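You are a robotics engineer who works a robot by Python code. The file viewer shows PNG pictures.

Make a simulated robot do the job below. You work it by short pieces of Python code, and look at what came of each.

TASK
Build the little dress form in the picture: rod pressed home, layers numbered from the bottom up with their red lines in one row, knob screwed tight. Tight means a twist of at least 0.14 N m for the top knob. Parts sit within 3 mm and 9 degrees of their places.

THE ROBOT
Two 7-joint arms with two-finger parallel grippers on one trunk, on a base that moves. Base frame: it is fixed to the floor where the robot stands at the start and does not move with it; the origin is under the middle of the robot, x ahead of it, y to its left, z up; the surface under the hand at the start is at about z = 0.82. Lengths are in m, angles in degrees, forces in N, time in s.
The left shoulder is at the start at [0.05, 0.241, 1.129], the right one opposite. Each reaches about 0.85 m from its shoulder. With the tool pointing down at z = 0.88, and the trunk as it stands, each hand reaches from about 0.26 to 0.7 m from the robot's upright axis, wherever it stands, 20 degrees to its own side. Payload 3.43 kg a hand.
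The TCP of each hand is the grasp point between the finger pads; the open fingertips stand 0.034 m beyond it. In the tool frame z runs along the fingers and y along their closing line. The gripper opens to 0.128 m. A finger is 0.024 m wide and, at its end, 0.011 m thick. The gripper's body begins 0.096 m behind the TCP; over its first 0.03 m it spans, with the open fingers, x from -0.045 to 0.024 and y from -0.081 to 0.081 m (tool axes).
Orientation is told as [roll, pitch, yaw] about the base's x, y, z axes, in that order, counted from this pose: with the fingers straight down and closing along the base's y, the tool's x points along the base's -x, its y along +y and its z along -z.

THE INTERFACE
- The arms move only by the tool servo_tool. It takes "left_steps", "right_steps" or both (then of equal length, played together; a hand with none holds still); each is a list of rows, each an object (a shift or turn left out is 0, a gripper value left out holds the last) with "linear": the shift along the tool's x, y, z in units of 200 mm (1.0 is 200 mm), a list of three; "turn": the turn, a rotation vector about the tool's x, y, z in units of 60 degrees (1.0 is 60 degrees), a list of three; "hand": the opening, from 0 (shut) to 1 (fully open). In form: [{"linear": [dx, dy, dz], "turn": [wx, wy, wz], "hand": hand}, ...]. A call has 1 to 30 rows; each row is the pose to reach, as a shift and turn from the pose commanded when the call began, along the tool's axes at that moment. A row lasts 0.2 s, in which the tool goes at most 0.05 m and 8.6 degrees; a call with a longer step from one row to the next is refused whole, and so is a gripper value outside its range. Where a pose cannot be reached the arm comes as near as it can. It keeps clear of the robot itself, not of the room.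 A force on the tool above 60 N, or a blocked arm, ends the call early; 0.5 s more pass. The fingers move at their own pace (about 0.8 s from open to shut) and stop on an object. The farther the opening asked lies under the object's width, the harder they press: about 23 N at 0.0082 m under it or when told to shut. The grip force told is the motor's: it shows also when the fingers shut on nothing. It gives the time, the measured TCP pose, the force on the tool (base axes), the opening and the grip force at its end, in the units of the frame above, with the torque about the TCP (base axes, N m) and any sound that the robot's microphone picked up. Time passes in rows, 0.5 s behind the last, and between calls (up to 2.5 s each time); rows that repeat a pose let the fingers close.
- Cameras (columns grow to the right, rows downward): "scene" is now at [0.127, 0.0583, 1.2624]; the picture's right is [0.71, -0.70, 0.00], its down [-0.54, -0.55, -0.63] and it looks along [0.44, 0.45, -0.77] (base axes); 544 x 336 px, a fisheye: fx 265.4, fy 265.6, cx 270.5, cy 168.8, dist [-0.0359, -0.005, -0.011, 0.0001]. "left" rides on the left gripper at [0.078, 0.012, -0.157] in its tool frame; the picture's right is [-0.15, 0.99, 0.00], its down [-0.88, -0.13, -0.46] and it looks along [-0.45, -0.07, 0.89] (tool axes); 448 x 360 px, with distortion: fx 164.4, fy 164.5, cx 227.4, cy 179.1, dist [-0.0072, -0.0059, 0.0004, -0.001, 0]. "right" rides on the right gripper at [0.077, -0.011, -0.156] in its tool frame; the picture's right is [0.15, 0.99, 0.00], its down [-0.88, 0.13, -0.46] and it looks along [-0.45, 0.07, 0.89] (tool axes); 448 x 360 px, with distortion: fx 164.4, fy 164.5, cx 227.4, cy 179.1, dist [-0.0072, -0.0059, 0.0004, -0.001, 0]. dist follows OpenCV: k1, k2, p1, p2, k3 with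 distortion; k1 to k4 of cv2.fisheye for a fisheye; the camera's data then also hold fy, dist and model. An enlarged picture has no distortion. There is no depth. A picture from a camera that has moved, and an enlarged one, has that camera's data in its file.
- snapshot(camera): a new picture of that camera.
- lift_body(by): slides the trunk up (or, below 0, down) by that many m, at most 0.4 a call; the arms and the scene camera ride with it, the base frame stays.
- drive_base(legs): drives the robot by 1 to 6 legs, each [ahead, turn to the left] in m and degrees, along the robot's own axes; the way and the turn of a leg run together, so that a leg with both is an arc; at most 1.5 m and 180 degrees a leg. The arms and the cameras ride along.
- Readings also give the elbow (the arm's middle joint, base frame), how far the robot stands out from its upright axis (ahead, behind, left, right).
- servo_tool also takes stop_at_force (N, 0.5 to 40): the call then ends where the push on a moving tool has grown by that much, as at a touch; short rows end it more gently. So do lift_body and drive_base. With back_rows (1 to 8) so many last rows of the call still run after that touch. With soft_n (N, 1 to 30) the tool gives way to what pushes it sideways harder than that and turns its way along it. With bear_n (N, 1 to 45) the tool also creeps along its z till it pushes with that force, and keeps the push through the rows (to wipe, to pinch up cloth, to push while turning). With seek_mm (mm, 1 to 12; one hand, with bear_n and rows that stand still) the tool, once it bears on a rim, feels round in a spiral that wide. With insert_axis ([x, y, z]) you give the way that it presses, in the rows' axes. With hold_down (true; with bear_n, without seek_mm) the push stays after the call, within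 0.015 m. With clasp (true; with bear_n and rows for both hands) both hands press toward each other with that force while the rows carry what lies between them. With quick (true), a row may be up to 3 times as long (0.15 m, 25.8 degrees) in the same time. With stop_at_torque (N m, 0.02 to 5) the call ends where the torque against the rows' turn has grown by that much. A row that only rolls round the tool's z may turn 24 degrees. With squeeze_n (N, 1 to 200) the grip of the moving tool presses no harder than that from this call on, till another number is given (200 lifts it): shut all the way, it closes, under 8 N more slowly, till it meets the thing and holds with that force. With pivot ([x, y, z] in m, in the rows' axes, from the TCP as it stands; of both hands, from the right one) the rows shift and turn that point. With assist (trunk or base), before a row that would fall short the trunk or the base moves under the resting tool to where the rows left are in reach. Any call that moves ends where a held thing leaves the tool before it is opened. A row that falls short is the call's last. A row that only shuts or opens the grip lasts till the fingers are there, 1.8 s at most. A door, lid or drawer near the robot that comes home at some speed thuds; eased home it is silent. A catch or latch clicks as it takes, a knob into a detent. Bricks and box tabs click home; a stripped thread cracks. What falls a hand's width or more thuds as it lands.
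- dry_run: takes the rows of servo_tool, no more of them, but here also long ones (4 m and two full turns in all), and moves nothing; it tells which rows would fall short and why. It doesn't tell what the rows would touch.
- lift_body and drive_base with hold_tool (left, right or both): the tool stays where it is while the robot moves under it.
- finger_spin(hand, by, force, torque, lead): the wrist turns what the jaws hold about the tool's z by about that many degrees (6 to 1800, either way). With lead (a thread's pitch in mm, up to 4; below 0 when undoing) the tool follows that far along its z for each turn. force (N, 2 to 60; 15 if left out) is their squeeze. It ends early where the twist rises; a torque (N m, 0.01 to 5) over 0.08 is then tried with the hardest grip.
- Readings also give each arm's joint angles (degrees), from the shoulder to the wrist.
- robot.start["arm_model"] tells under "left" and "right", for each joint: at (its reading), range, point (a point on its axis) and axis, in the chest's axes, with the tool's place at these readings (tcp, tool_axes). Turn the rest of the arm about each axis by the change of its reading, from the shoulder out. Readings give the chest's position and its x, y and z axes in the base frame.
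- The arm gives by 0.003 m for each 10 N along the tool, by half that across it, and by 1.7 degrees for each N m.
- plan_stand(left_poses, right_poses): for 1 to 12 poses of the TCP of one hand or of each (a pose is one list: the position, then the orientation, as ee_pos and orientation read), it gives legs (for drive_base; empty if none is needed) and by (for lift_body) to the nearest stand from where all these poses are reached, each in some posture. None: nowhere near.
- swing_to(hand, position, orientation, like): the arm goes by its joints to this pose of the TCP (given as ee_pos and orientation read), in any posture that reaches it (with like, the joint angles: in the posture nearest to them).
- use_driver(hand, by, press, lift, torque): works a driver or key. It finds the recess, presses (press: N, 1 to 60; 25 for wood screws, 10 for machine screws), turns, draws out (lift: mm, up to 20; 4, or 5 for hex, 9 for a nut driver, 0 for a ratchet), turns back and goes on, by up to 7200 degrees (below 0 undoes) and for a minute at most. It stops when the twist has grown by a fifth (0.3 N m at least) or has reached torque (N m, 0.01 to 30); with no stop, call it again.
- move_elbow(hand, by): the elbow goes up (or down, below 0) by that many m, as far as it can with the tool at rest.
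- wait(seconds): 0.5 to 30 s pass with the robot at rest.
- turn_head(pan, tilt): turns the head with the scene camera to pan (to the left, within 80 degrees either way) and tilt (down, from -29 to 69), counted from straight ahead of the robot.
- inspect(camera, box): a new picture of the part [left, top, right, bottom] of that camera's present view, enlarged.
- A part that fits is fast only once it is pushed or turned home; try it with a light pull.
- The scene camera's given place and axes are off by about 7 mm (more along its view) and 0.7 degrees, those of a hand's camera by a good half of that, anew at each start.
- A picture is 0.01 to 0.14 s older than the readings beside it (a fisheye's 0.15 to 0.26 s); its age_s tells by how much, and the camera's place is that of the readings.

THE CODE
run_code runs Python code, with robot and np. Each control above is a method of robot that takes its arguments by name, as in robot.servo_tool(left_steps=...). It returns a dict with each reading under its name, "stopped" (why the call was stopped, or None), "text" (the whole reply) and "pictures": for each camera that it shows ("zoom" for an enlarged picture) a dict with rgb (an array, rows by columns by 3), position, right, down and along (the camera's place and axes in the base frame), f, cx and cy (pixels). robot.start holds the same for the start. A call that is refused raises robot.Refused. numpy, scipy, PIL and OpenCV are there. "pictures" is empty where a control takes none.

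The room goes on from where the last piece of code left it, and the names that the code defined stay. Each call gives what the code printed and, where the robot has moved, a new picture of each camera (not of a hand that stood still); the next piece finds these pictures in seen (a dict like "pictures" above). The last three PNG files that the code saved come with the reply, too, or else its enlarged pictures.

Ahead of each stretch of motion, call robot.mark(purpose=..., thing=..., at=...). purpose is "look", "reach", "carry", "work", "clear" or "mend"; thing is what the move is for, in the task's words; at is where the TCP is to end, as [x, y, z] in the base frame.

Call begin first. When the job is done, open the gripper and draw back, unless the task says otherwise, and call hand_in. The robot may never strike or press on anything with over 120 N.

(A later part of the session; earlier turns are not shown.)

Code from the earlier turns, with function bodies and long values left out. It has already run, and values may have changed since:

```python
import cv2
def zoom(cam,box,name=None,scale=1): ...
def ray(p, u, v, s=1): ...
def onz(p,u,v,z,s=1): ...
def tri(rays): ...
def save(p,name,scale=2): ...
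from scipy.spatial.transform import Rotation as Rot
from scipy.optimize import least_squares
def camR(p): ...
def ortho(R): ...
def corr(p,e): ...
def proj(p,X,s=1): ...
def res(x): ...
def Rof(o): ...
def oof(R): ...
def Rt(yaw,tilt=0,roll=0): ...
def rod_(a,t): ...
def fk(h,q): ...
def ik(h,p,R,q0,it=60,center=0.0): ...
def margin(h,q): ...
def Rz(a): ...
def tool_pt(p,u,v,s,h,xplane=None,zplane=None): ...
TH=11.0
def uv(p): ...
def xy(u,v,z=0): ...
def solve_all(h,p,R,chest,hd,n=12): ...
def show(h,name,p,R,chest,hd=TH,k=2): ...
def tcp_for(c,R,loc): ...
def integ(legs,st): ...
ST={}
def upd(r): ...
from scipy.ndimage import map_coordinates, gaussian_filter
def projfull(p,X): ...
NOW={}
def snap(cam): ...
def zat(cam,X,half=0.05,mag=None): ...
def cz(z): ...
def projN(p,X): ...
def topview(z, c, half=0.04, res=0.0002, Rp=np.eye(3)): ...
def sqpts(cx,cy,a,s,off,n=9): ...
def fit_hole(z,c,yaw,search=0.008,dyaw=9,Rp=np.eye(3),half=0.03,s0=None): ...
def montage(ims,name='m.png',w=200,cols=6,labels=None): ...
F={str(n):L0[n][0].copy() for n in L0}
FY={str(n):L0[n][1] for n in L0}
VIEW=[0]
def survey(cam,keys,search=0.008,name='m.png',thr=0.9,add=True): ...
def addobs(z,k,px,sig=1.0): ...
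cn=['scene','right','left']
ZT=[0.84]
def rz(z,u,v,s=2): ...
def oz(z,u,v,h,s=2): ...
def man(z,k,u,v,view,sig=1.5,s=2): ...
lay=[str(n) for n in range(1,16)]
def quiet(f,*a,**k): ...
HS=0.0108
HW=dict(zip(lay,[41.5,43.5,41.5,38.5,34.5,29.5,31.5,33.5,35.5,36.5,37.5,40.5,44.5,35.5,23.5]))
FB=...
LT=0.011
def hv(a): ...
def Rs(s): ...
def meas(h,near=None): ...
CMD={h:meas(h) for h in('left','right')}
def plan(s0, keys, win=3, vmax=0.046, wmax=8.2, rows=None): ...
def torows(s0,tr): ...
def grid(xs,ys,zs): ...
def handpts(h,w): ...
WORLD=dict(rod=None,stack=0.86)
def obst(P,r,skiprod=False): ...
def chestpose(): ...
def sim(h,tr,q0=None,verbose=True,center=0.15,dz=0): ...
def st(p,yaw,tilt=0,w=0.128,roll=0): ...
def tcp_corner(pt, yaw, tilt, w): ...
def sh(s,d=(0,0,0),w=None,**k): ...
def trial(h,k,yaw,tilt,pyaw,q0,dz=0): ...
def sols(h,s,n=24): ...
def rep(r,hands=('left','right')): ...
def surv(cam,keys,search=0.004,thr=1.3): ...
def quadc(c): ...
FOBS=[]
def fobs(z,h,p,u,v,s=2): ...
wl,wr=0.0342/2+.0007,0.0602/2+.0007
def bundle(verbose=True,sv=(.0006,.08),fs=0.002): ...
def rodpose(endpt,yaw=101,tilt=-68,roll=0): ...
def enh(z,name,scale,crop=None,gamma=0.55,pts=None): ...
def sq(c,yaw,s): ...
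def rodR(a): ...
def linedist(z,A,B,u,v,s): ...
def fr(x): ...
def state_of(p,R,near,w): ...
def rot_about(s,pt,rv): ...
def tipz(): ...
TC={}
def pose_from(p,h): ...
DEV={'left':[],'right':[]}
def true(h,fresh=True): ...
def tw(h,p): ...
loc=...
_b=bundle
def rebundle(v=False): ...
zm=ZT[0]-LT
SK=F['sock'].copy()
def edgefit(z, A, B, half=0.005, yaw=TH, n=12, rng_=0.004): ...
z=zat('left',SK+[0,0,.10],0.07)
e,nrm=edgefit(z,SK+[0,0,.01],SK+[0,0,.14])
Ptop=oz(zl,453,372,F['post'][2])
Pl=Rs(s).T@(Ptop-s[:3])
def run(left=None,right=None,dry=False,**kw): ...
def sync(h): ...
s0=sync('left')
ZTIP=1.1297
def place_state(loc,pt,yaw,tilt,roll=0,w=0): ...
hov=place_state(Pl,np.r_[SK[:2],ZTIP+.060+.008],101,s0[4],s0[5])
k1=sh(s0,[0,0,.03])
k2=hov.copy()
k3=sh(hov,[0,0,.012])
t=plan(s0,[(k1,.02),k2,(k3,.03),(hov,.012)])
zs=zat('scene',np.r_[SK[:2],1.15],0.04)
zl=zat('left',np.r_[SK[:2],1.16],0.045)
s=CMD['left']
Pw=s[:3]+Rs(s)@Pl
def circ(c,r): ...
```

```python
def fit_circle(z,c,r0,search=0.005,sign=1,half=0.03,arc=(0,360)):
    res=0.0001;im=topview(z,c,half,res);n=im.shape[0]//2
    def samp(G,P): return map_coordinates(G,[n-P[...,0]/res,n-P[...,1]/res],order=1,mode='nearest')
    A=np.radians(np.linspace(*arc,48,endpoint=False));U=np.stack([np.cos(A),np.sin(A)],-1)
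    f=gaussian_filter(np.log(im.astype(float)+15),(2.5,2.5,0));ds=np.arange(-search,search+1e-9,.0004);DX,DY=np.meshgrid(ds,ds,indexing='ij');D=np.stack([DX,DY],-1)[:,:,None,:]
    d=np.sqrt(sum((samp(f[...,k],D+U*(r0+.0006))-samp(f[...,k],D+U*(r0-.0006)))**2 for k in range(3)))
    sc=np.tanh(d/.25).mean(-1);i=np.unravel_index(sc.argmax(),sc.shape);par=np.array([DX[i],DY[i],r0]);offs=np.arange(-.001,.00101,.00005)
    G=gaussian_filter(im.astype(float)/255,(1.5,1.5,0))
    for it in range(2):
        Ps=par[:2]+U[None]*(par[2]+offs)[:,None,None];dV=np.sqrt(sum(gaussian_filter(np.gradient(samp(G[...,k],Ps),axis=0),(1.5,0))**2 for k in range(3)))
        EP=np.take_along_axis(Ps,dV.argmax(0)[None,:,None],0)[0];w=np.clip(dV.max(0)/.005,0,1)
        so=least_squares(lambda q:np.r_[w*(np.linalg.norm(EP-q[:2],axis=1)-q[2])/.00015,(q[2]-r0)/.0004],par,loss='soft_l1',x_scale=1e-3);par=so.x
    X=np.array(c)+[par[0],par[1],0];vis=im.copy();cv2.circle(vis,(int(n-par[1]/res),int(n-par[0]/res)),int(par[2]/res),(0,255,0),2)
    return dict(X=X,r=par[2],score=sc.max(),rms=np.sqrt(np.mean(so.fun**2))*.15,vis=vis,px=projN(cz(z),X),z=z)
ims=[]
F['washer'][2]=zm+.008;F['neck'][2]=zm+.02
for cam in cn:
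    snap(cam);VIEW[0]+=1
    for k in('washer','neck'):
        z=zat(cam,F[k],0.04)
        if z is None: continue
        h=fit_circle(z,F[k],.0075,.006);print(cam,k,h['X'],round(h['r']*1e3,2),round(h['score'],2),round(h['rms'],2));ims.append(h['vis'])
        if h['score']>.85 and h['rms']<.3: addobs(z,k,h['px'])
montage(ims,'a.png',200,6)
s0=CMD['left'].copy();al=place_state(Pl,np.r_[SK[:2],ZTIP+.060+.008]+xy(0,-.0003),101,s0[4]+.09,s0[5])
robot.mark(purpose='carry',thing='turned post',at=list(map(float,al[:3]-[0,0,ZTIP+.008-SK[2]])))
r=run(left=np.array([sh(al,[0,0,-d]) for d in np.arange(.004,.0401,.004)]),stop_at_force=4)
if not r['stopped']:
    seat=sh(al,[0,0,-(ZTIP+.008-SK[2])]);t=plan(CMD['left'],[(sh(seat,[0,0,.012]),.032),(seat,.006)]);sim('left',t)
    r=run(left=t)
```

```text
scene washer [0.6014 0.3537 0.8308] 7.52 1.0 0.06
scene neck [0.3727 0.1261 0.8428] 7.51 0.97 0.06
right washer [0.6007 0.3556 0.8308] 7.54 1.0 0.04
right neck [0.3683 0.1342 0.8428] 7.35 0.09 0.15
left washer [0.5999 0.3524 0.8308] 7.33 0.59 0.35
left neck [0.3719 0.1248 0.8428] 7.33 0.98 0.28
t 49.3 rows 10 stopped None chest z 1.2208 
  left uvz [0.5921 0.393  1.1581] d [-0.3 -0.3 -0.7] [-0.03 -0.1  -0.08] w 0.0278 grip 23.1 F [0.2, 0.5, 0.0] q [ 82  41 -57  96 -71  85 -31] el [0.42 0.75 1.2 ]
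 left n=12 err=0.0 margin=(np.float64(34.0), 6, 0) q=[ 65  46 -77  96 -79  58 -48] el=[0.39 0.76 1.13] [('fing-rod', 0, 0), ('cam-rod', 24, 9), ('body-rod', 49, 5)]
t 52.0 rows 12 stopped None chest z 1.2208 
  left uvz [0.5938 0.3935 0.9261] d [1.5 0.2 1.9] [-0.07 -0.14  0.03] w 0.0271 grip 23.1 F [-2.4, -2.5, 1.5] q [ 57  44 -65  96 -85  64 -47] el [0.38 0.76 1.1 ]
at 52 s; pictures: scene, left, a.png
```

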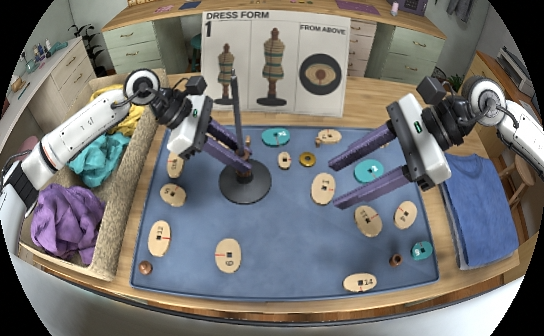

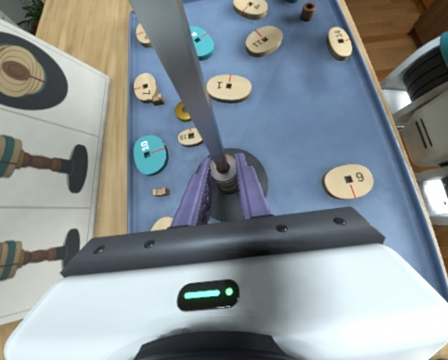

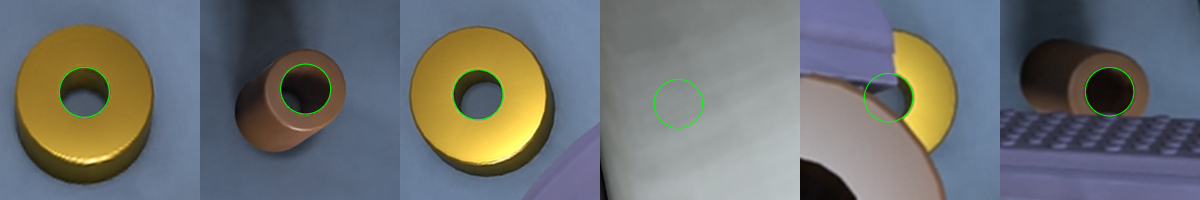

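```python
rebundle();zm=ZT[0]-LT;print(F['washer'],uv(F['washer']),F['neck'],zm)
GAP=0.0015
def grasp_state(c,yaw,tilt,w,gap=GAP,ahead=0.002):
    # lowest fingertip edge just above the mat, a little behind the part's middle
    pt=np.r_[c[:2],zm+gap]-np.sign(tilt)*hv(yaw)*ahead*min(1,abs(tilt)/20)
    return tcp_corner(pt,yaw,tilt,w)
gw=grasp_state(F['washer'],-79,-38,.062)
sR=sync('right');sL=CMD['left'].copy()
tR=plan(sR,[(sh(gw,[0,0,.045]),.04),(gw,.013)]);sim('right',tR)
wl_=sh(sL,xy(-.10,.13,.10),w=.07,yaw=130,tilt=-36)
tL=plan(sL,[(sh(sL,w=.056),None,2.5),(sh(sL,-Rs(sL)[:,2]*.05,w=.056),.025),wl_]);tL[:,6]=np.maximum(tL[:,6],.056);sim('left',tL)
print(len(tR),len(tL),np.round([uv(s[:3]+Rs(s)@[0,0,.034]) for s in tR],3))
robot.mark(purpose='clear',thing='turned post',at=list(map(float,wl_[:3])))
robot.mark(purpose='reach',thing='brass washer',at=list(map(float,gw[:3])))
r=run(left=tL,right=tR)
snap('scene');z=zat('right',F['washer'],0.045);save(z,'a.png',1.5);z=zat('scene',SK+[0,0,.02],0.06);save(z,'b.png',1.2)
```

```text
zt 0.8338 +- 0.0005 rms 0.41 worst [('right', -2, '4', 1.2), ('left', -3, '9', 1.1), ('left', 3, '13', 1.0)] fing [ 0.4 -1.2 -1.1  0.   1.  -0.4 -0.9 -0.8  0.7 -0.8 -0.7  0. ]
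[0.5983 0.3539 0.8356] [0.6548 0.2333 0.8356] [0.3724 0.1271 0.8452] 0.822793809755729
 right n=12 err=0.0 margin=(np.float64(22.0), 4, 0) q=[ 63  32 -77  69 -75  62 -68] el=[ 0.4  -0.08  1.1 ] [('body-card', 84, 11), ('fing-card', 113, 11), ('fing-rod', 127, 7)]
 left n=12 err=0.0 margin=(np.float64(9.0), 4, 11) q=[ 64  85 -64 135 -85  56 -11] el=[0.22 0.87 1.21] [('fing-rod', 21, 2), ('cam-rod', 24, 0), ('body-rod', 49, 0)]
12 12 [[0.485 0.222 0.992]
 [0.501 0.224 0.981]
 [0.528 0.227 0.963]
 [0.56  0.23  0.941]
 [0.592 0.234 0.919]
 [0.623 0.237 0.898]
 [0.644 0.24  0.879]
 [0.654 0.241 0.864]
 [0.655 0.241 0.851]
 [0.655 0.241 0.84 ]
 [0.655 0.241 0.834]
 [0.655 0.241 0.832]]
t 54.9 rows 12 stopped None chest z 1.2208 
  left uvz [0.4928 0.5233 1.0247] d [-1.  -0.2 -1.4] [0.04 0.34 0.02] w 0.0693 grip 0.0 F [-1.4, 0.7, -0.3] q [ 56  84 -56 136 -85  58 -11] el [0.23 0.87 1.2 ]
  right uvz [0.6537 0.2204 0.8584] d [-1.1  0.6 -0.1] [-0.09  0.07 -0.07] w 0.0612 grip 0.1 F [-0.7, -0.2, 2.1] q [ 69  33 -87  69 -67  57 -69] el [ 0.41 -0.08  1.13]
at 55 s; pictures: scene, right, left, a.png, b.png
```

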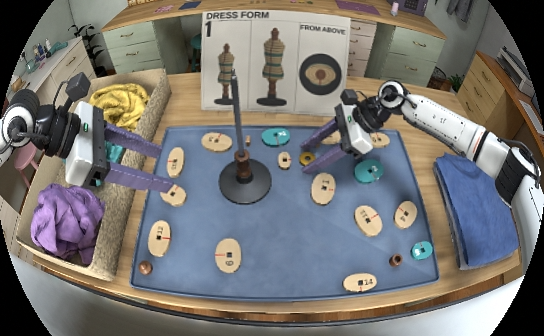

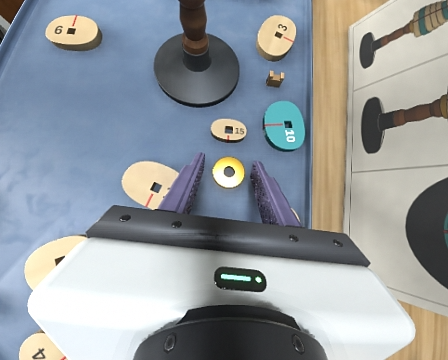

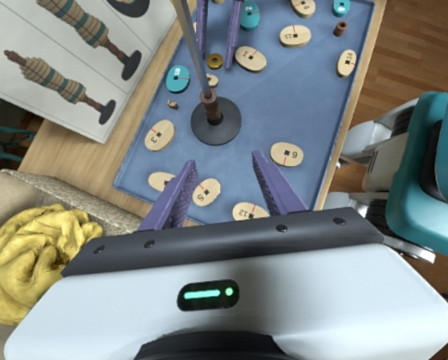

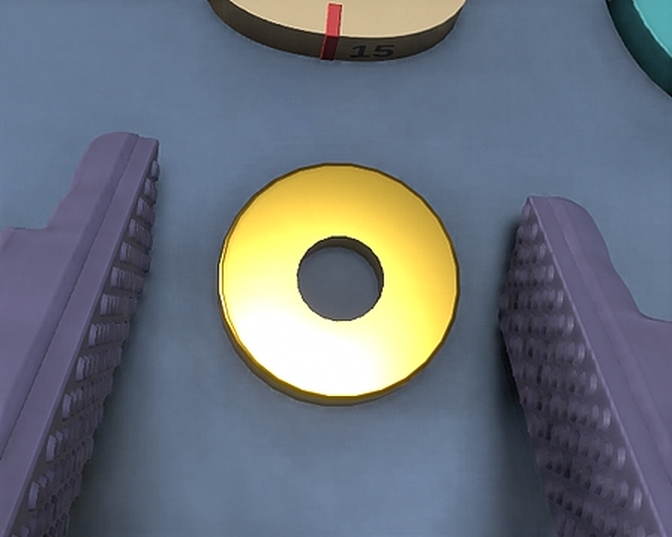

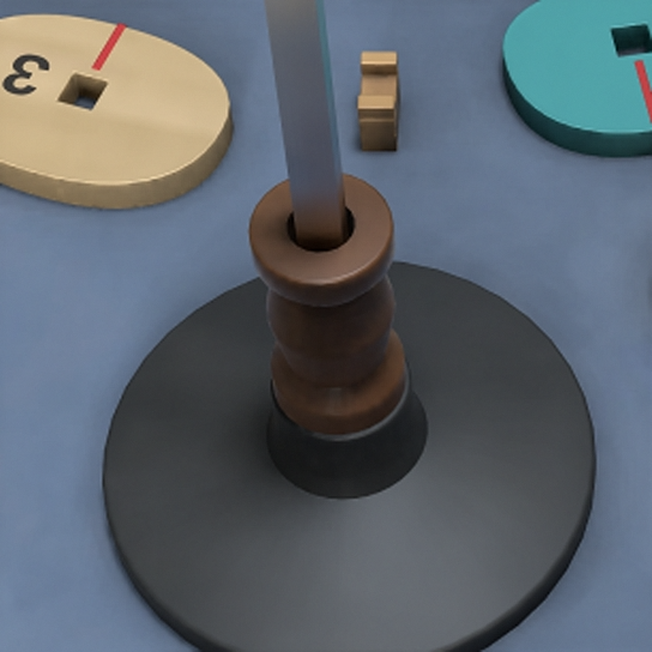

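```python
AX=SK[:2].copy();RYAW=[TH]
def locate_rod(cams,z0,z1=1.105,update=True,verbose=True):
    global AX
    A=[];b=[]
    for cam in cams:
        for za_,zb_ in ([(z0,z1)] if z1-z0<.09 else [(z0,(z0+z1)/2),((z0+z1)/2,z1)]):
            z=zat(cam,np.r_[AX,(za_+zb_)/2],0.035)
            if z is None: continue
            e,nrm=edgefit(z,np.r_[AX,za_],np.r_[AX,zb_],yaw=RYAW[0],n=25,rng_=.003)
            ok=np.abs(e[:,1]-e[:,2])<0.45
            if ok.sum()<6: continue
            d=(e[ok,1]+e[ok,2])/2;md=np.median(d);ok2=np.abs(d-md)<.3
            if verbose: print('   rod',cam,np.round([za_,zb_],2),'n',ok2.sum(),'off',round(md,2),'dir',np.round(uv(nrm)[:2],2))
            if ok2.sum()>=6: A.append(nrm[:2]/.3);b.append(md/.3)
    if not A: return
    d=np.linalg.lstsq(np.vstack([A,np.eye(2)/1.0]),np.r_[b,0,0],rcond=None)[0]
    if update: AX=AX+d/1000;WORLD['rod'][:2]=AX
    print('   rod shift',np.round(uv([*d,0])[:2],2),'->',np.round(uv([*AX,0])[:2],4))
o=surv('right',lay);z=zat('right',F['washer'],0.04);h=fit_circle(z,F['washer'],.0075);addobs(z,'washer',h['px']);print(h['r'],h['X']-F['washer'])
o=surv('left',lay);rebundle(True);zm=ZT[0]-LT;print(F['washer'])
locate_rod(['scene','left','right'],0.94)
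s=CMD['right'].copy();s=sh(s,xy(.001,0,.001),w=0)
r=run(right=np.array([s]*3))
z=zat('right',F['washer'],0.04);h=fit_circle(z,F['washer'],.0075);s=CMD['right'];Wl=Rs(s).T@(h['X']-s[:3]);print(h['r'],h['X']-F['washer'],Wl);save(z,'a.png',1.2)
```

```text
right view 17 ['1', '3', '9', '10', '15'] mean d [-1.2  0.6]
0.007364589024369016 [ 0.0006 -0.0007  0.    ]
left view 18 ['1', '2', '3', '4', '5', '6', '9', '10', '11', '14'] mean d [-0.2 -0.3]
scene [-2.2  1.7  2.1] [0.14 0.92 0.16] sd [0.5 0.5 0.6] [0.04 0.05 0.05]
right [-1.9 -0.1 -8.8] [-0.21  0.27 -0.52] sd [0.3 0.3 0.6] [0.04 0.04 0.05]
left [2.1 0.8 0.2] [-0.15  0.42  0.36] sd [0.2 0.2 0.5] [0.03 0.03 0.05]
zt 0.8344 +- 0.0005 rms 0.41 worst [('right', -2, '4', 1.3), ('left', -3, '9', 1.2), ('left', 3, '13', 1.1)] fing [ 0.6 -1.4 -1.1 -0.1  0.7 -0.6 -1.2 -1.   0.9 -1.  -0.8 -0.1]
[0.5996 0.3537 0.8334]
   rod scene [0.94 1.02] n 22 off 0.04 dir [-0.17  0.99]
   rod left [0.94 1.02] n 19 off -0.49 dir [0.79 0.62]
   rod left [1.02 1.1 ] n 6 off -0.49 dir [0.79 0.62]
   rod shift [-0.52 -0.08] -> [0.5917 0.3824]
t 56.1 rows 3 stopped None chest z 1.2208 
  right uvz [0.656  0.2203 0.858 ] d [ 1.3 -0.1 -1.4] [-0.    0.1   0.37] w 0.0414 grip 22.8 F [0.2, 0.2, -0.5] q [ 69  33 -87  69 -67  57 -70] el [ 0.41 -0.08  1.13]
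0.007431763099731396 [0.0001 0.     0.    ] [-0.0052 -0.      0.027 ]
at 56 s; pictures: scene, right, a.png
```

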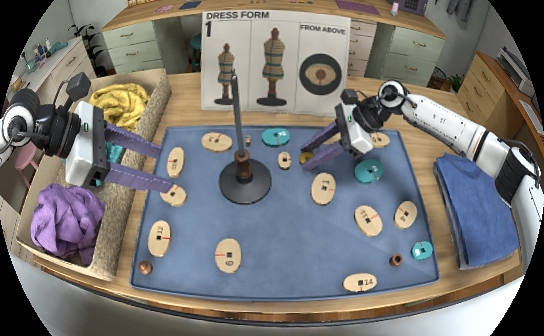

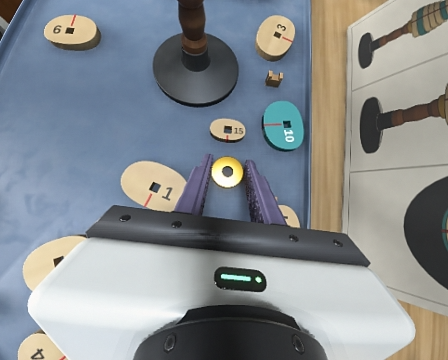

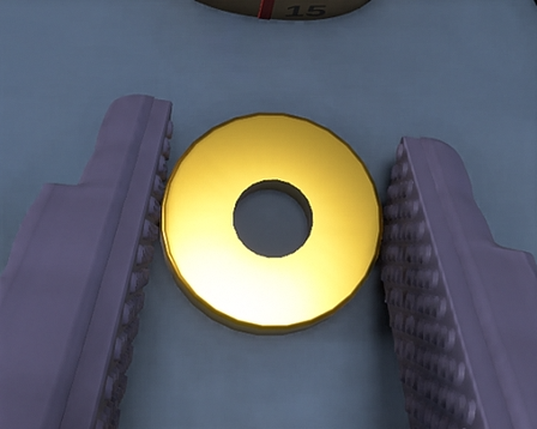

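```python
zm=0.824;GAP=0.002
HELD={}
def rodclear(h,t):
    H=HELD[h];out=[]
    for s in t:
        P=s[:3]+Rs(s)@H['loc'];dh=np.linalg.norm(P[:2]-AX)-H['rad']-.007;dz=P[2]-H['th']-ZTIP
        out.append(max(dh,dz))
    return np.round(np.array(out)*1e3).astype(int)
def level(h,yaw):
    # tool state angles that keep the held part level as it lay, turned about the vertical
    s=HELD[h]['s'];return yaw,s[4],s[5]
def carry_path(h,yaw,via=None,gapz=0.007,vy=0.93,wmax=8.2,mid=None):
    H=HELD[h];s0=CMD[h].copy();y,tl,ro=level(h,yaw);top=np.r_[AX,ZTIP+H['th']+gapz]
    hov=place_state(H['loc'],top,y,tl,ro);P0=s0[:3]+Rs(s0)@H['loc']
    d=P0-top;d[2]=0;d/=np.linalg.norm(d)
    if via is not None: d=hv(via)
    k1=sh(s0,[0,0,.025]);k2=place_state(H['loc'],top+d*(H['rad']+.035)+[0,0,.018],s0[3]+(y-s0[3])*vy,tl,ro)
    keys=[(k1,.016)]
    if mid is not None: keys+=[place_state(H['loc'],m[0],m[1],tl,ro) for m in mid]
    t=plan(s0,keys+[k2,(sh(hov,[0,0,.012]),.035),(hov,.012)],wmax=wmax);t[:,6]=0
    return t,hov
HELD['right']=dict(k='washer',loc=Wl,th=.010,rad=.021,s=CMD['right'].copy())
WORLD['stack']=0.9235
t,hov=carry_path('right',-79);sim('right',t);print(rodclear('right',t))
robot.mark(purpose='carry',thing='brass washer',at=list(map(float,hov[:3])))
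r=run(right=t)
def look_top(h,name='a.png',sc=1.6):
    H=HELD[h];s=CMD[h];P=s[:3]+Rs(s)@H['loc'];z=zat(h,P,0.03)
    return P,z
P,z=look_top('right');h=fit_circle(z,P,.0075,.002);print(uv(h['X']-P)*1e3,uv(P-np.r_[AX,ZTIP])*1e3)
enh(z,'a.png',1.8,pts=[circ(P,.0075),circ(np.r_[AX,ZTIP],.002),sq(np.r_[AX,ZTIP-.019],TH,.01),sq(np.r_[AX,.93],TH,.01)],gamma=.8)
```

```text
right n=15 err=0.0 margin=(np.float64(41.0), 6, 9) q=[101  22 -81  85 -64  70 -27] el=[ 0.44 -0.03  1.28] [('fing-rod', 4, 14), ('body-card', 84, 0), ('body-rod', 130, 14)]
[135 135 131 122 109  95  81  66  52  36  14  19  13   9   7]
t 59.4 rows 15 stopped None chest z 1.2156 
  right uvz [0.5925 0.3675 1.1746] d [ 0.9 -2.4  3.3] [ 0.34 -0.33 -0.13] w 0.0414 grip 22.9 F [0.1, 0.0, -0.9] q [103  22 -83  85 -61  69 -29] el [ 0.44 -0.03  1.28]
[0.0071 0.0061 0.    ] [ 0.7761 -2.285  20.3955]
at 59 s; pictures: scene, right, a.png
```

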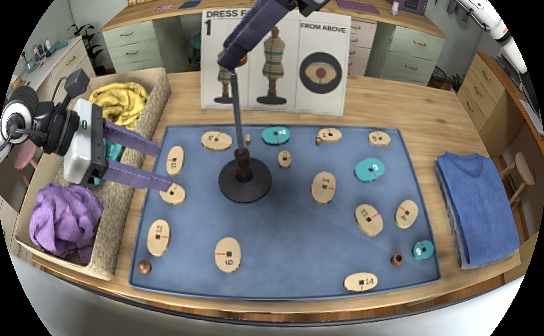

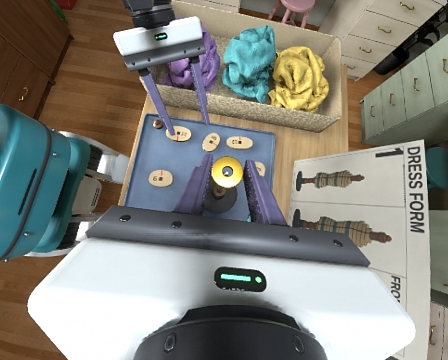

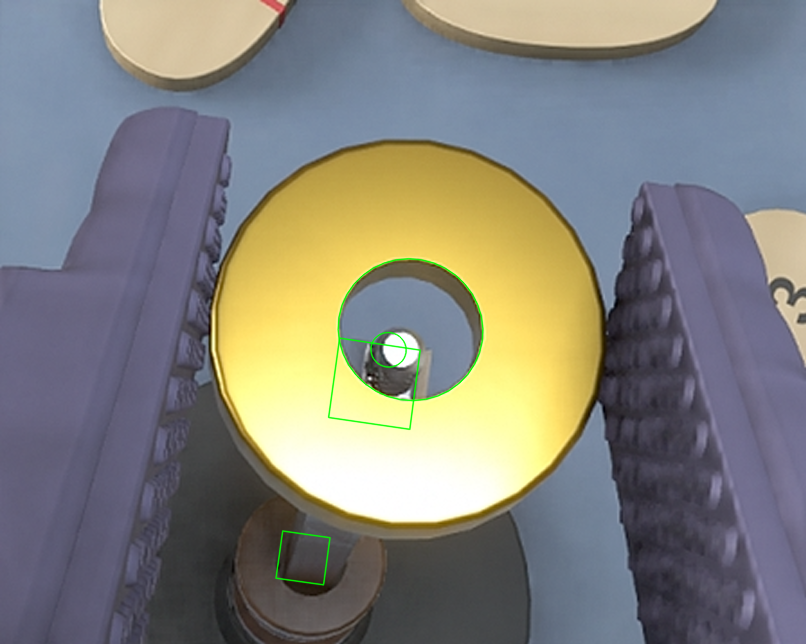

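```python
def slide(h,axis,seat_top,dyaw=0,yaw=None,guard=0.030,f=4,final=True):
    H=HELD[h];s0=CMD[h].copy();P=s0[:3]+Rs(s0)@H['loc'];y,tl,ro=level(h,s0[3]+dyaw if yaw is None else yaw)
    def at(z): return place_state(H['loc'],np.r_[axis[:2],z],y,tl,ro)
    z0=P[2];zend=max(ZTIP+H['th']-guard,seat_top+.0005)
    zs=[z0-.0015,z0-.004]+list(np.linspace(z0-.004,zend,int(np.ceil((z0-.004-zend)/.0042))+1)[1:])
    robot.mark(purpose='carry',thing=NAME(H['k']),at=list(map(float,at(seat_top)[:3])))
    r=run(**{h:np.array([at(z) for z in zs])},stop_at_force=f)
    if r['stopped'] or not final: return r
    s1=CMD[h].copy();P1=s1[:3]+Rs(s1)@H['loc'];print('   in at',np.round(uv(P1-np.r_[axis[:2],0])*1e3,1))
    if P1[2]-seat_top>.0012:
        seat=at(seat_top);seat[:2]=(seat[:2]+s1[:2])/2
        keys=[(sh(seat,[0,0,.010]),.03),(seat,.006)] if P1[2]-seat_top>.02 else [(seat,.006)]
        r=run(**{h:plan(s1,keys,win=2)})
    s1=CMD[h];print('   part top at',np.round((s1[:3]+Rs(s1)@H['loc'])[2],4),'aimed',round(seat_top,4))
    return r
def NAME(k): return 'layer '+k if k.isdigit() else {'washer':'brass washer','neck':'neck','knob':'knob'}[k]
T=oz(z,400,350,ZTIP,1.8);print(uv(T));AX=T[:2].copy();WORLD['rod'][:2]=AX
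ZPOST=0.9235
r=slide('right',AX,ZPOST+.010)
snap('scene');zs=zat('scene',np.r_[AX,.93],0.04);save(zs,'a.png',1)
```

```text
[0.5931 0.3825 1.1297]
t 62.0 rows 11 stopped None chest z 1.2189 
  right uvz [0.5926 0.3706 1.1323] d [-0.4  0.6 -1.9] [-0.56  0.22 -0.26] w 0.0414 grip 23.3 F [-0.3, -0.1, -1.7] q [100  23 -86  88 -64  65 -28] el [ 0.44 -0.03  1.27]
   in at [  -0.4    0.5 1107.7]
t 64.4 rows 10 stopped None chest z 1.2191 
  right uvz [0.5947 0.3707 0.959 ] d [1.8 0.3 0.9] [-0.02  0.13 -0.19] w 0.0414 grip 22.6 F [-0.8, -0.8, 0.3] q [ 84  24 -94  89 -75  50 -35] el [ 0.45 -0.03  1.19]
   part top at 0.9344 aimed 0.9335
at 64 s; pictures: scene, right, a.png
```

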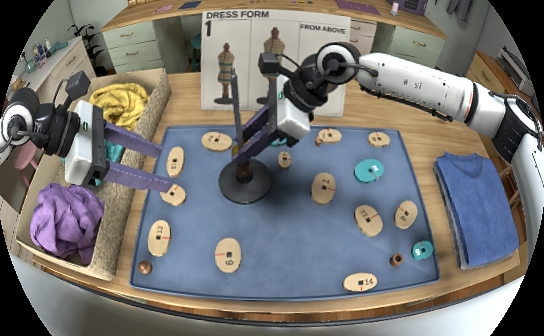

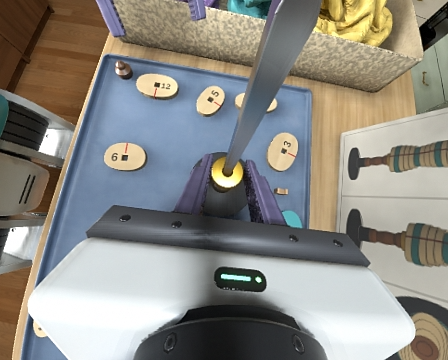

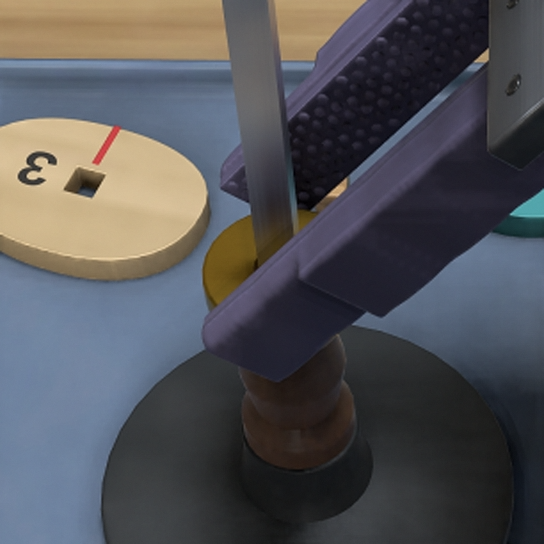

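```python
def unwrap(a,near): return a+360*np.round((near-a)/360)
def layer_grasp(k,delta,near,tilt,extra=0.020,gap=None):
    fr,bk=np.array(FB[k])/1e3;c=F[k]+hv(FY[k])*(fr-bk)/2
    return grasp_state(c,unwrap(FY[k]-delta,near),tilt,fr+bk+extra,gap=GAP if gap is None else gap)
def clear_keys(h,w,back=0.05):
    s=CMD[h].copy();return [(sh(s,w=w),None,2.5),(sh(s,-Rs(s)[:,2]*back,w=w),.025)]
def delay(t,s0,n): return np.vstack([np.repeat(np.array(s0)[None],n,0),t]) if n else t
def hh(tL,tR):
    n=max(len(tL),len(tR));out=[]
    for i in range(n):
        A=[(p@Rs(s).T+s[:3],r) for s in[tL[min(i,len(tL)-1)]] for _,p,r in handpts('left',max(s[6],.05))]
        B=[(p@Rs(s).T+s[:3],r) for s in[tR[min(i,len(tR)-1)]] for _,p,r in handpts('right',max(s[6],.05))]
        out.append(min(np.linalg.norm(a[:,None]-b[None],axis=2).min()-ra-rb for a,ra in A for b,rb in B))
    return np.round(np.array(out)*1e3).astype(int)
def tips(t): return np.round([uv(s[:3]+Rs(s)@[0,0,.034]) for s in t],3)
WORLD['stack']=0.934
g2=layer_grasp('2',-90,-60,-36);g1=layer_grasp('1',90,170,-36)
tR=plan(CMD['right'],clear_keys('right',.065)+[sh(g2,[0,0,.05]),(g2,.013)]);tR[:,6]=np.maximum(tR[:,6],.065)
via=tcp_corner(xy(.525,.38,.965),160,-34,g1[6])
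tL=delay(plan(CMD['left'],[via,sh(g1,[0,0,.05]),(g1,.013)],vmax=.04),CMD['left'],4)
sim('right',tR);sim('left',tL);print(hh(tL,tR));run(left=tL,right=tR,dry=True)
```

```text
right n=18 err=0.0 margin=(np.float64(26.0), 6, 12) q=[  71   34  -86   45  -63   88 -114] el=[ 0.41 -0.08  1.13] [('cam-rod', 21, 0), ('fing-rod', 25, 0), ('body-rod', 46, 0)]
 left n=20 err=0.0 margin=(np.float64(3.0), 4, 6) q=[  80   -2 -112   95 -141   72   99] el=[0.47 0.52 1.16] [('fing-rod', 16, 9), ('body-rod', 48, 11), ('body-stack', 57, 19)]
[127 127 127 127 123 119 114 114 119 126 135 137 125 105  87  80  79  77  77  77]
dry: every row is in reach
at 64 s; pictures: scene
```

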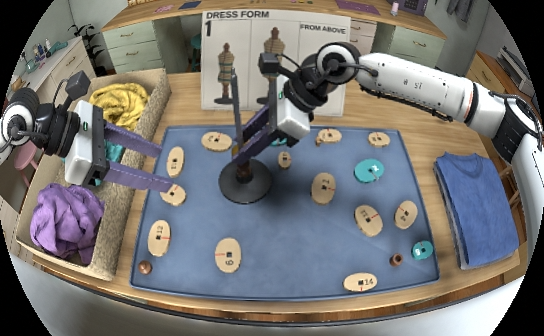

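```python
via=tcp_corner(xy(.505,.385,.925),152,-27,g1[6])
tL=delay(plan(CMD['left'],[via,sh(g1,[0,0,.045]),(g1,.013)],vmax=.04),CMD['left'],4)
sim('left',tL);print(hh(tL,tR))
robot.mark(purpose='clear',thing='brass washer',at=list(map(float,tR[5,:3])))
robot.mark(purpose='reach',thing='layer 1',at=list(map(float,g1[:3])))
r=run(left=tL,right=tR)
def precheck(h,k):
    z=zat(h,F[k],0.05);hl=fit_hole(z,F[k],FY[k],.004);s=CMD[h];R=Rs(s);fr,bk=np.array(FB[k])/1e3
    c=hl['X']+hv(hl['yaw'])*(fr-bk)/2;low=s[:3]+R@[0.012*np.clip(s[4]/8,-1,1),0,.034]
    print('  pre',k,'hole d',np.round(uv(hl['X']-F[k])[:2]*1e3,1),'sc',round(hl['score'],2),'dyaw',round((hl['yaw']-s[3]+45)%90-45,1),'centre along/across',np.round(np.array([(c-low)@hv(s[3]),(c-low)@R[:,1]])*1e3,1),'gap',round((low[2]-zm)*1e3,1))
    return hl,c
h1,_=precheck('left','1');h2,_=precheck('right','2');montage([h1['z']['rgb'],h2['z']['rgb']],'a.png',400,2)
```

```text
left n=20 err=0.0 margin=(np.float64(5.0), 4, 6) q=[  80   -2 -112   95 -141   72   99] el=[0.47 0.52 1.16] [('fing-rod', 28, 10), ('body-rod', 46, 11), ('body-stack', 57, 19)]
[127 127 127 127 124 122 123 127 134 140 148 148 135 110  90  81  79  77  77  77]
t 69.1 rows 20 stopped None chest z 1.2162 
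  left uvz [0.5597 0.2038 0.8622] d [-0.1 -2.2  1.7] [0.05 0.1  0.26] w 0.0721 grip 0.1 F [0.3, -0.6, -0.1] q [  63    2  -95   96 -153   82   84] el [0.45 0.54 1.08]
  right uvz [0.6291 0.0666 0.8585] d [-0.3 -0.6 -2.1] [ 0.02 -0.27  0.18] w 0.0778 grip 0.0 F [0.8, -0.5, 1.5] q [  72   35  -88   46  -60   87 -114] el [ 0.41 -0.09  1.14]
  pre 1 hole d [ 0.3 -1.2] sc 1.5 dyaw 0.2 centre along/across [-2.2 -1.2] gap 3.7
  pre 2 hole d [-0.1 -0.6] sc 1.5 dyaw -0.1 centre along/across [-1.7  0.2] gap -0.0
at 69 s; pictures: scene, right, left, a.png
```

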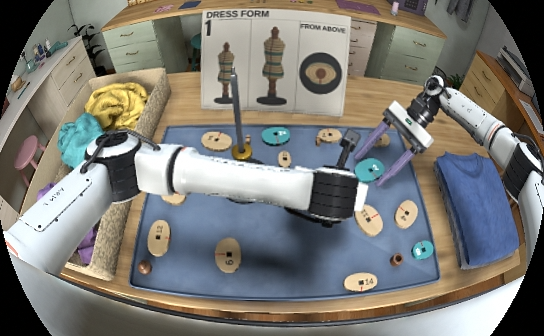

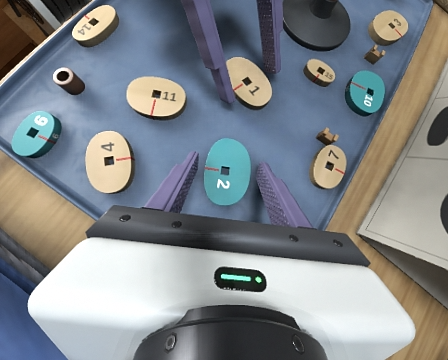

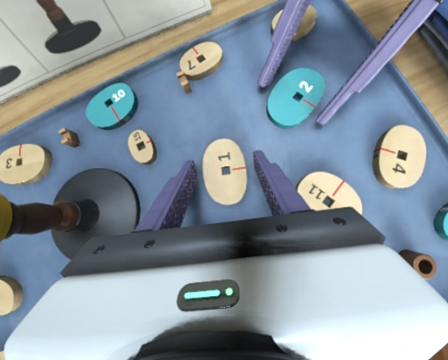

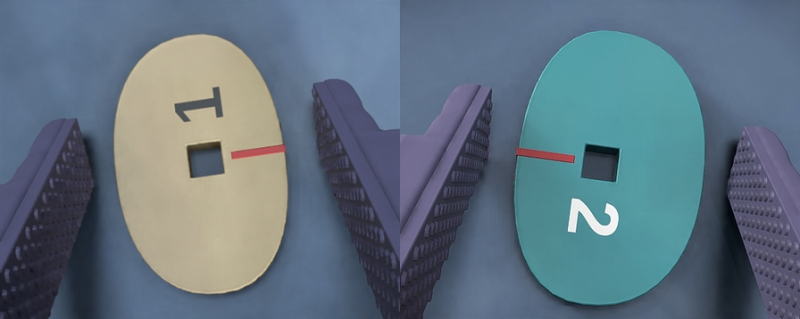

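```python
def close_state(h,k,c=None,gap=None):
    s=CMD[h].copy();R=Rs(s);low=s[:3]+R@[0.012*np.clip(s[4]/8,-1,1),0,.034]
    dz=zm+(GAP if gap is None else gap)-low[2];d=np.array([0,0,dz if abs(dz)>.0007 else 0])
    if c is not None:
        e=(c-low)@R[:,1]
        if abs(e)>.0008: d+=R[:,1]*e
    return sh(s,d,w=0)
def held_layer(h,k):
    s=CMD[h].copy();z=zat(h,F[k],0.04);hl=fit_hole(z,F[k],FY[k],.005)
    dl=hl['yaw']-s[3];HELD[h]=dict(k=k,loc=Rs(s).T@(hl['X']-s[:3]),th=LT,rad=HW[k]/1e3,s=s,delta=(dl+180)%360-180)
    print('  held',k,'loc',np.round(HELD[h]['loc']*1e3,1),'delta',round(HELD[h]['delta'],1),'sc',round(hl['score'],2),'s',round(hl['s']*1e3,2),'w',ST[h+'_width'],'vs',sum(FB[k]))
    return hl
def place_yaw(h,near): return unwrap(RYAW[0]+180-HELD[h]['delta'],near)
robot.mark(purpose='reach',thing='layer 1',at=list(map(float,g1[:3])))
r=run(left=np.array([close_state('left','1',precheck('left','1')[1])]*3),right=np.array([close_state('right','2',precheck('right','2')[1])]*3))
a=held_layer('left','1');b=held_layer('right','2')
t,hov=carry_path('left',place_yaw('left',101),via=205,vy=.6);sim('left',t);print(rodclear('left',t),hh(t,[CMD['right']]));run(left=t,dry=True)
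montage([a['vis'],b['vis']],'a.png',250,2)
```

```text
pre 1 hole d [ 0.3 -1.2] sc 1.5 dyaw 0.2 centre along/across [-2.2 -1.2] gap 3.7
  pre 2 hole d [-0.1 -0.6] sc 1.5 dyaw -0.0 centre along/across [-1.7  0.2] gap -0.0
t 70.4 rows 3 stopped None chest z 1.2161 
  left uvz [0.5594 0.2047 0.8608] d [-0.6 -0.2  0.3] [-0.04 -0.03  0.16] w 0.0529 grip 23.0 F [1.1, -0.2, 0.4] q [  63    2  -95   96 -153   82   84] el [0.45 0.54 1.08]
  right uvz [0.6282 0.0671 0.8622] d [-0.8  0.5  1.7] [-0.08  0.05 -0.12] w 0.0578 grip 23.0 F [0.2, 0.3, -0.1] q [  72   35  -88   47  -60   87 -114] el [ 0.41 -0.09  1.14]
  held 1 loc [-5.4  2.1 28.7] delta 89.9 sc 1.5 s 10.8 w 0.0529 vs 53.0
  held 2 loc [-6.8 -3.5 29.5] delta -89.8 sc 1.49 s 11.01 w 0.0578 vs 58.0
 left n=17 err=0.0 margin=(np.float64(17.0), 4, 7) q=[103  43 -80  92 -58  78 -35] el=[0.41 0.75 1.27] [('fing-rod', 7, 16), ('body-rod', 28, 6), ('body-stack', 59, 0)]
[136 136 130 117  99  81  63  48  36  28  19  22  21  18  13   9   7] [ 81  82  93 120 159 194 207 229 257 287 310 321 323 322 321 319 319]
dry: every row is in reach
at 70 s; pictures: scene, right, left, a.png
```

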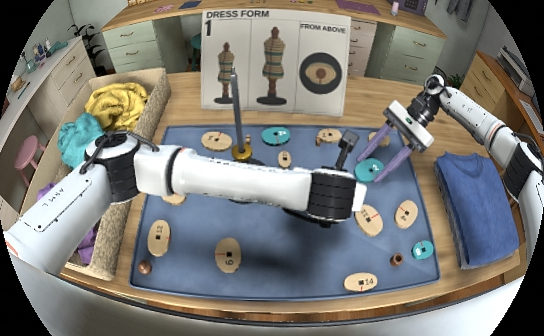

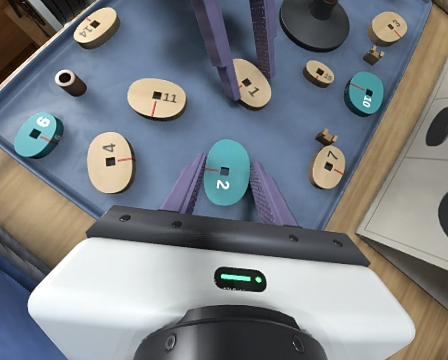

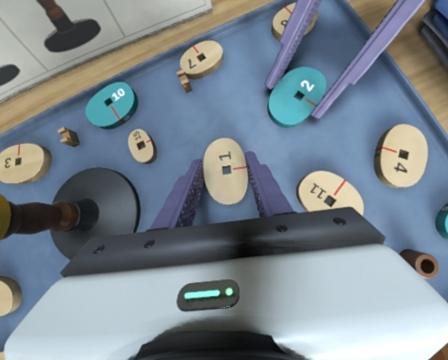

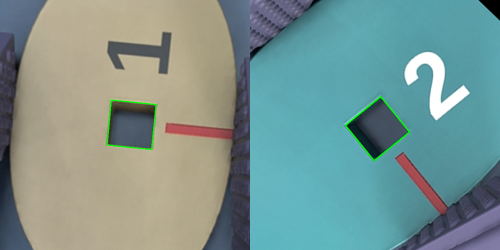

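```python
def hover_look(h,name='a.png',scene=False):
    H=HELD[h];s=CMD[h];P=s[:3]+Rs(s)@H['loc'];z=zat(h,P,0.03);yaw=s[3]+H['delta']
    hl=fit_hole(z,P,yaw,.002,dyaw=3);print('  in hand shift',np.round(uv(hl['X']-P)[:2]*1e3,2),'yaw',round(hl['yaw'],2),'vs',round(yaw,2),'sc',round(hl['score'],2),'| hole-axis',np.round(uv(P-np.r_[AX,ZTIP])*1e3,1))
    # picture of the tip's plane, 0.05 mm a pixel, table axes (up = away from the robot), middle = expected axis
    im=topview(z,np.r_[AX,ZTIP],0.012,0.00005,Rz(TH));n=im.shape[0]//2;im=np.clip((im/255.)**.7*255,0,255).astype(np.uint8)
    cv2.circle(im,(n,n),40,(0,255,0),1,cv2.LINE_AA)
    for i in range(-10,11): 
        cv2.line(im,(n+20*i,0),(n+20*i,14 if i%5==0 else 6),(0,255,0),1);cv2.line(im,(0,n+20*i),(14 if i%5==0 else 6,n+20*i),(0,255,0),1)
    ims=[im,enh(z,None,1.5,pts=[sq(P,yaw,HS),sq(np.r_[AX,WORLD['stack']],RYAW[0],.01)],gamma=.8)[:480,90:570]]
    if scene:
        snap('scene');zs=zat('scene',np.r_[AX,ZTIP],0.03);ims.append(enh(zs,None,1,pts=[circ(np.r_[AX,ZTIP],.002),sq(np.r_[AX,ZTIP-.019],RYAW[0],.01),sq(P,yaw,HS)],gamma=.8))
    montage(ims,name,481,3);return z
def tip_from(u,v):
    return (np.r_[AX,0]+xy((240-v)*.00005,(240-u)*.00005))[:2]
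robot.mark(purpose='carry',thing='layer 1',at=list(map(float,hov[:3])))
r=run(left=t);z=hover_look('left',scene=True)
```

```text
t 74.0 rows 17 stopped None chest z 1.2201 
  left uvz [0.5948 0.3958 1.1749] d [-0.5  0.8  0.8] [ 0.03  0.47 -0.09] w 0.0529 grip 23.3 F [0.1, 0.7, -0.2] q [ 85  37 -55  93 -73  92 -29] el [0.43 0.73 1.21]
  in hand shift [-0.    0.07] yaw 191.1 vs 191.03 sc 1.5 | hole-axis [-0.5  1.  18.7]
at 74 s; pictures: scene, left, a.png
```

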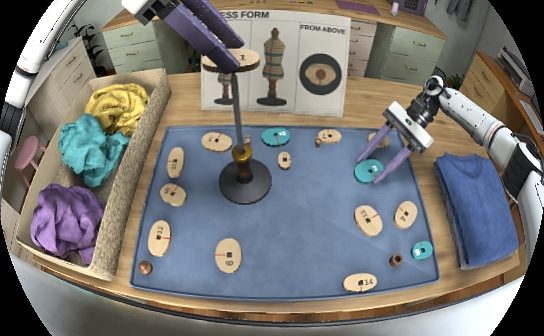

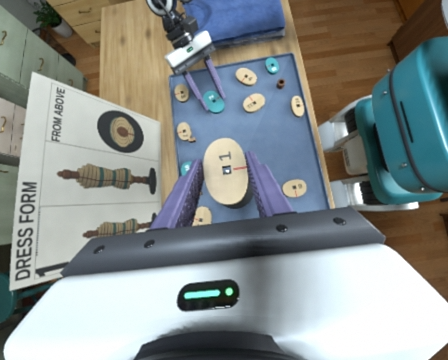

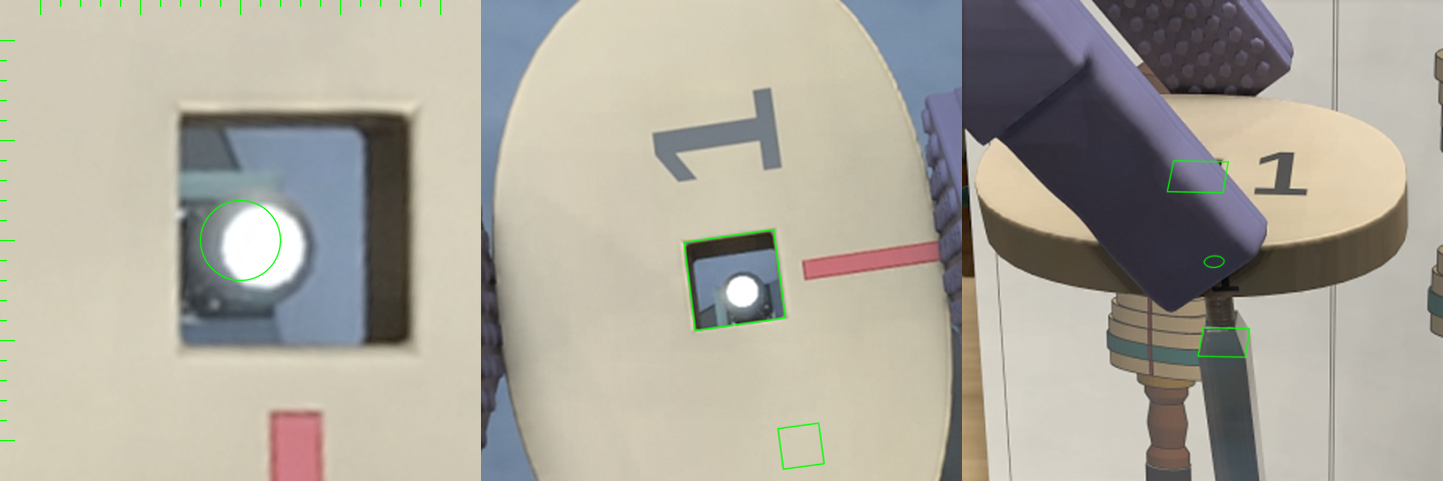

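```python
def auto_tip(z):
    im=topview(z,np.r_[AX,ZTIP],0.012,0.00005,Rz(TH)).astype(float);m=(im.min(2)>238).astype(np.uint8)
    nl,lb,stt,ce=cv2.connectedComponentsWithStats(m);c=[(np.linalg.norm(ce[i]-240),i) for i in range(1,nl) if 3500<stt[i,4]<7500]
    if not c: print('  no tip blob');return None
    i=min(c)[1];print('  tip blob',np.round(ce[i]),stt[i,2:]);return tip_from(*ce[i])
def set_axis(T):
    global AX
    print('  axis',np.round(uv([*T,0])[:2],4));AX=np.array(T);WORLD['rod'][:2]=AX
set_axis(auto_tip(z))
SEAT=lambda n:0.9335+n*LT
r=slide('left',AX,SEAT(1),yaw=place_yaw('left',101))
snap('scene');zs=zat('scene',np.r_[AX,.93],0.05);save(zs,'a.png',1)
```

```text
tip blob [263. 246.] [  76   77 4537]
  axis [0.5928 0.3814]
t 76.5 rows 11 stopped stopped in row 10 (left hand): the force on the tool changed chest z 1.2201 
  left uvz [0.5955 0.3932 1.1472] d [ 0.4 -0.7 10.1] [ 0.05 -0.02  0.01] w 0.0529 grip 23.1 F [-1.6, -0.5, -0.4] q [ 82  38 -56  95 -75  89 -30] el [0.43 0.74 1.2 ]
at 77 s; pictures: scene, left, a.png
```

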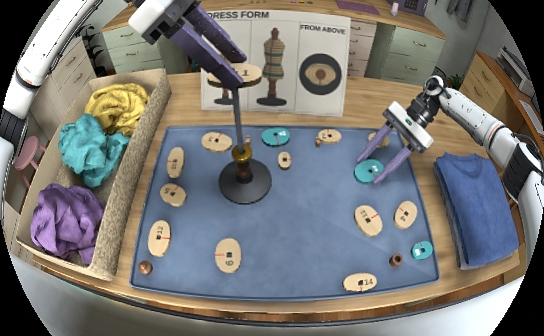

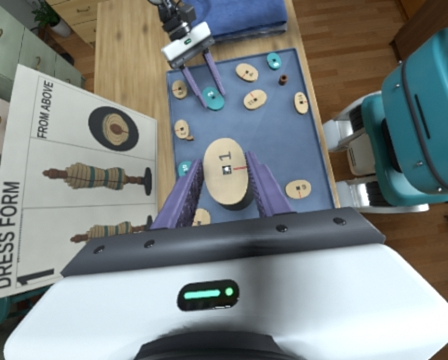

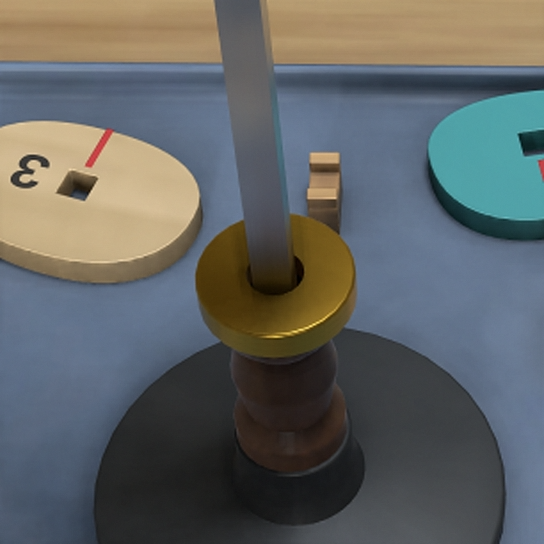

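```python
def engaged_look(h,name='a.png'):
    H=HELD[h];s=CMD[h];P=s[:3]+Rs(s)@H['loc'];z=zat(h,P,0.03);yaw=s[3]+H['delta']
    hl=fit_hole(z,P,yaw,.002,dyaw=3);print('  in hand shift',np.round(uv(hl['X']-P)[:2]*1e3,2),'yaw',round(hl['yaw'],2),'vs',round(yaw,2),'s',hl['s'],'| hole-axis',np.round(uv(P-np.r_[AX,ZTIP])*1e3,1))
    im=topview(z,np.r_[P[:2],ZTIP-.016],0.012,0.00005,Rz(TH));im=np.clip((im/255.)**.6*255,0,255).astype(np.uint8)
    snap('scene');zs=zat('scene',np.r_[AX,ZTIP-.02],0.03)
    montage([im,enh(zs,None,1,pts=[circ(np.r_[AX,ZTIP],.002),sq(np.r_[AX,ZTIP-.019],RYAW[0],.01),sq(P,yaw,HS)],gamma=.7)],name,600,2);return z
z=engaged_look('left');auto_tip(z)
r=upd(robot.wait(seconds=0.5)) if 0 else None
print(ST['left_ft_force'],ST['left_moment'])
```

```text
in hand shift [0.   0.05] yaw 191.15 vs 191.05 s 0.010802051283067595 | hole-axis [ 0.5 -0.7 -8.8]
  tip blob [239. 242.] [  80   78 4756]
[-1.6, -0.5, -0.4] [0.0, 0.04, 0.01]
at 77 s; pictures: a.png
```

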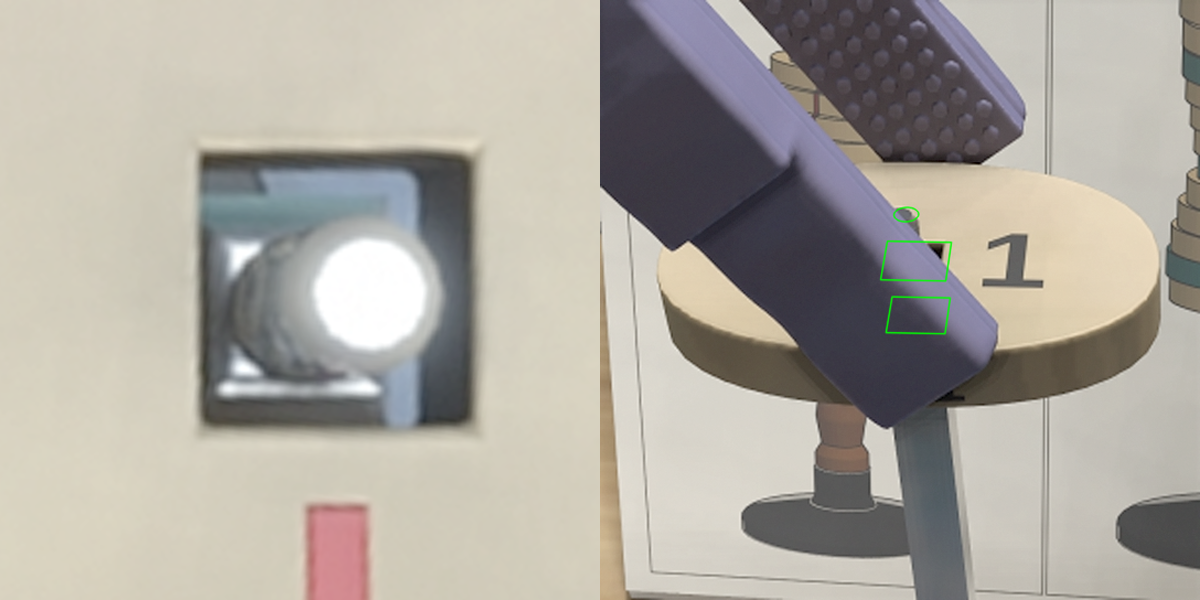

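```python
r=slide('left',AX,SEAT(1),yaw=place_yaw('left',101),f=9,guard=.034)
snap('scene');zs=zat('scene',np.r_[AX,.93],0.05);z=zat('left',np.r_[AX,SEAT(1)],0.04);montage([zs['rgb'],z['rgb']],'a.png',500,2)
```

```text
t 77.9 rows 5 stopped None chest z 1.2201 
  left uvz [0.5941 0.3945 1.1325] d [-0.9  0.7 -0.6] [ 0.06  0.01 -0.12] w 0.0529 grip 22.8 F [-0.7, 0.4, -0.7] q [ 80  39 -56  96 -76  88 -31] el [0.43 0.74 1.19]
   in at [  -0.8    0.7 1106.1]
t 80.0 rows 9 stopped None chest z 1.2201 
  left uvz [0.5944 0.3937 0.9728] d [-0.2 -0.5  1.9] [ 0.07 -0.04 -0.07] w 0.0529 grip 23.4 F [-1.0, -0.4, 0.4] q [ 62  42 -62  98 -86  73 -40] el [0.4  0.75 1.11]
   part top at 0.9464 aimed 0.9445
at 80 s; pictures: scene, left, a.png
```

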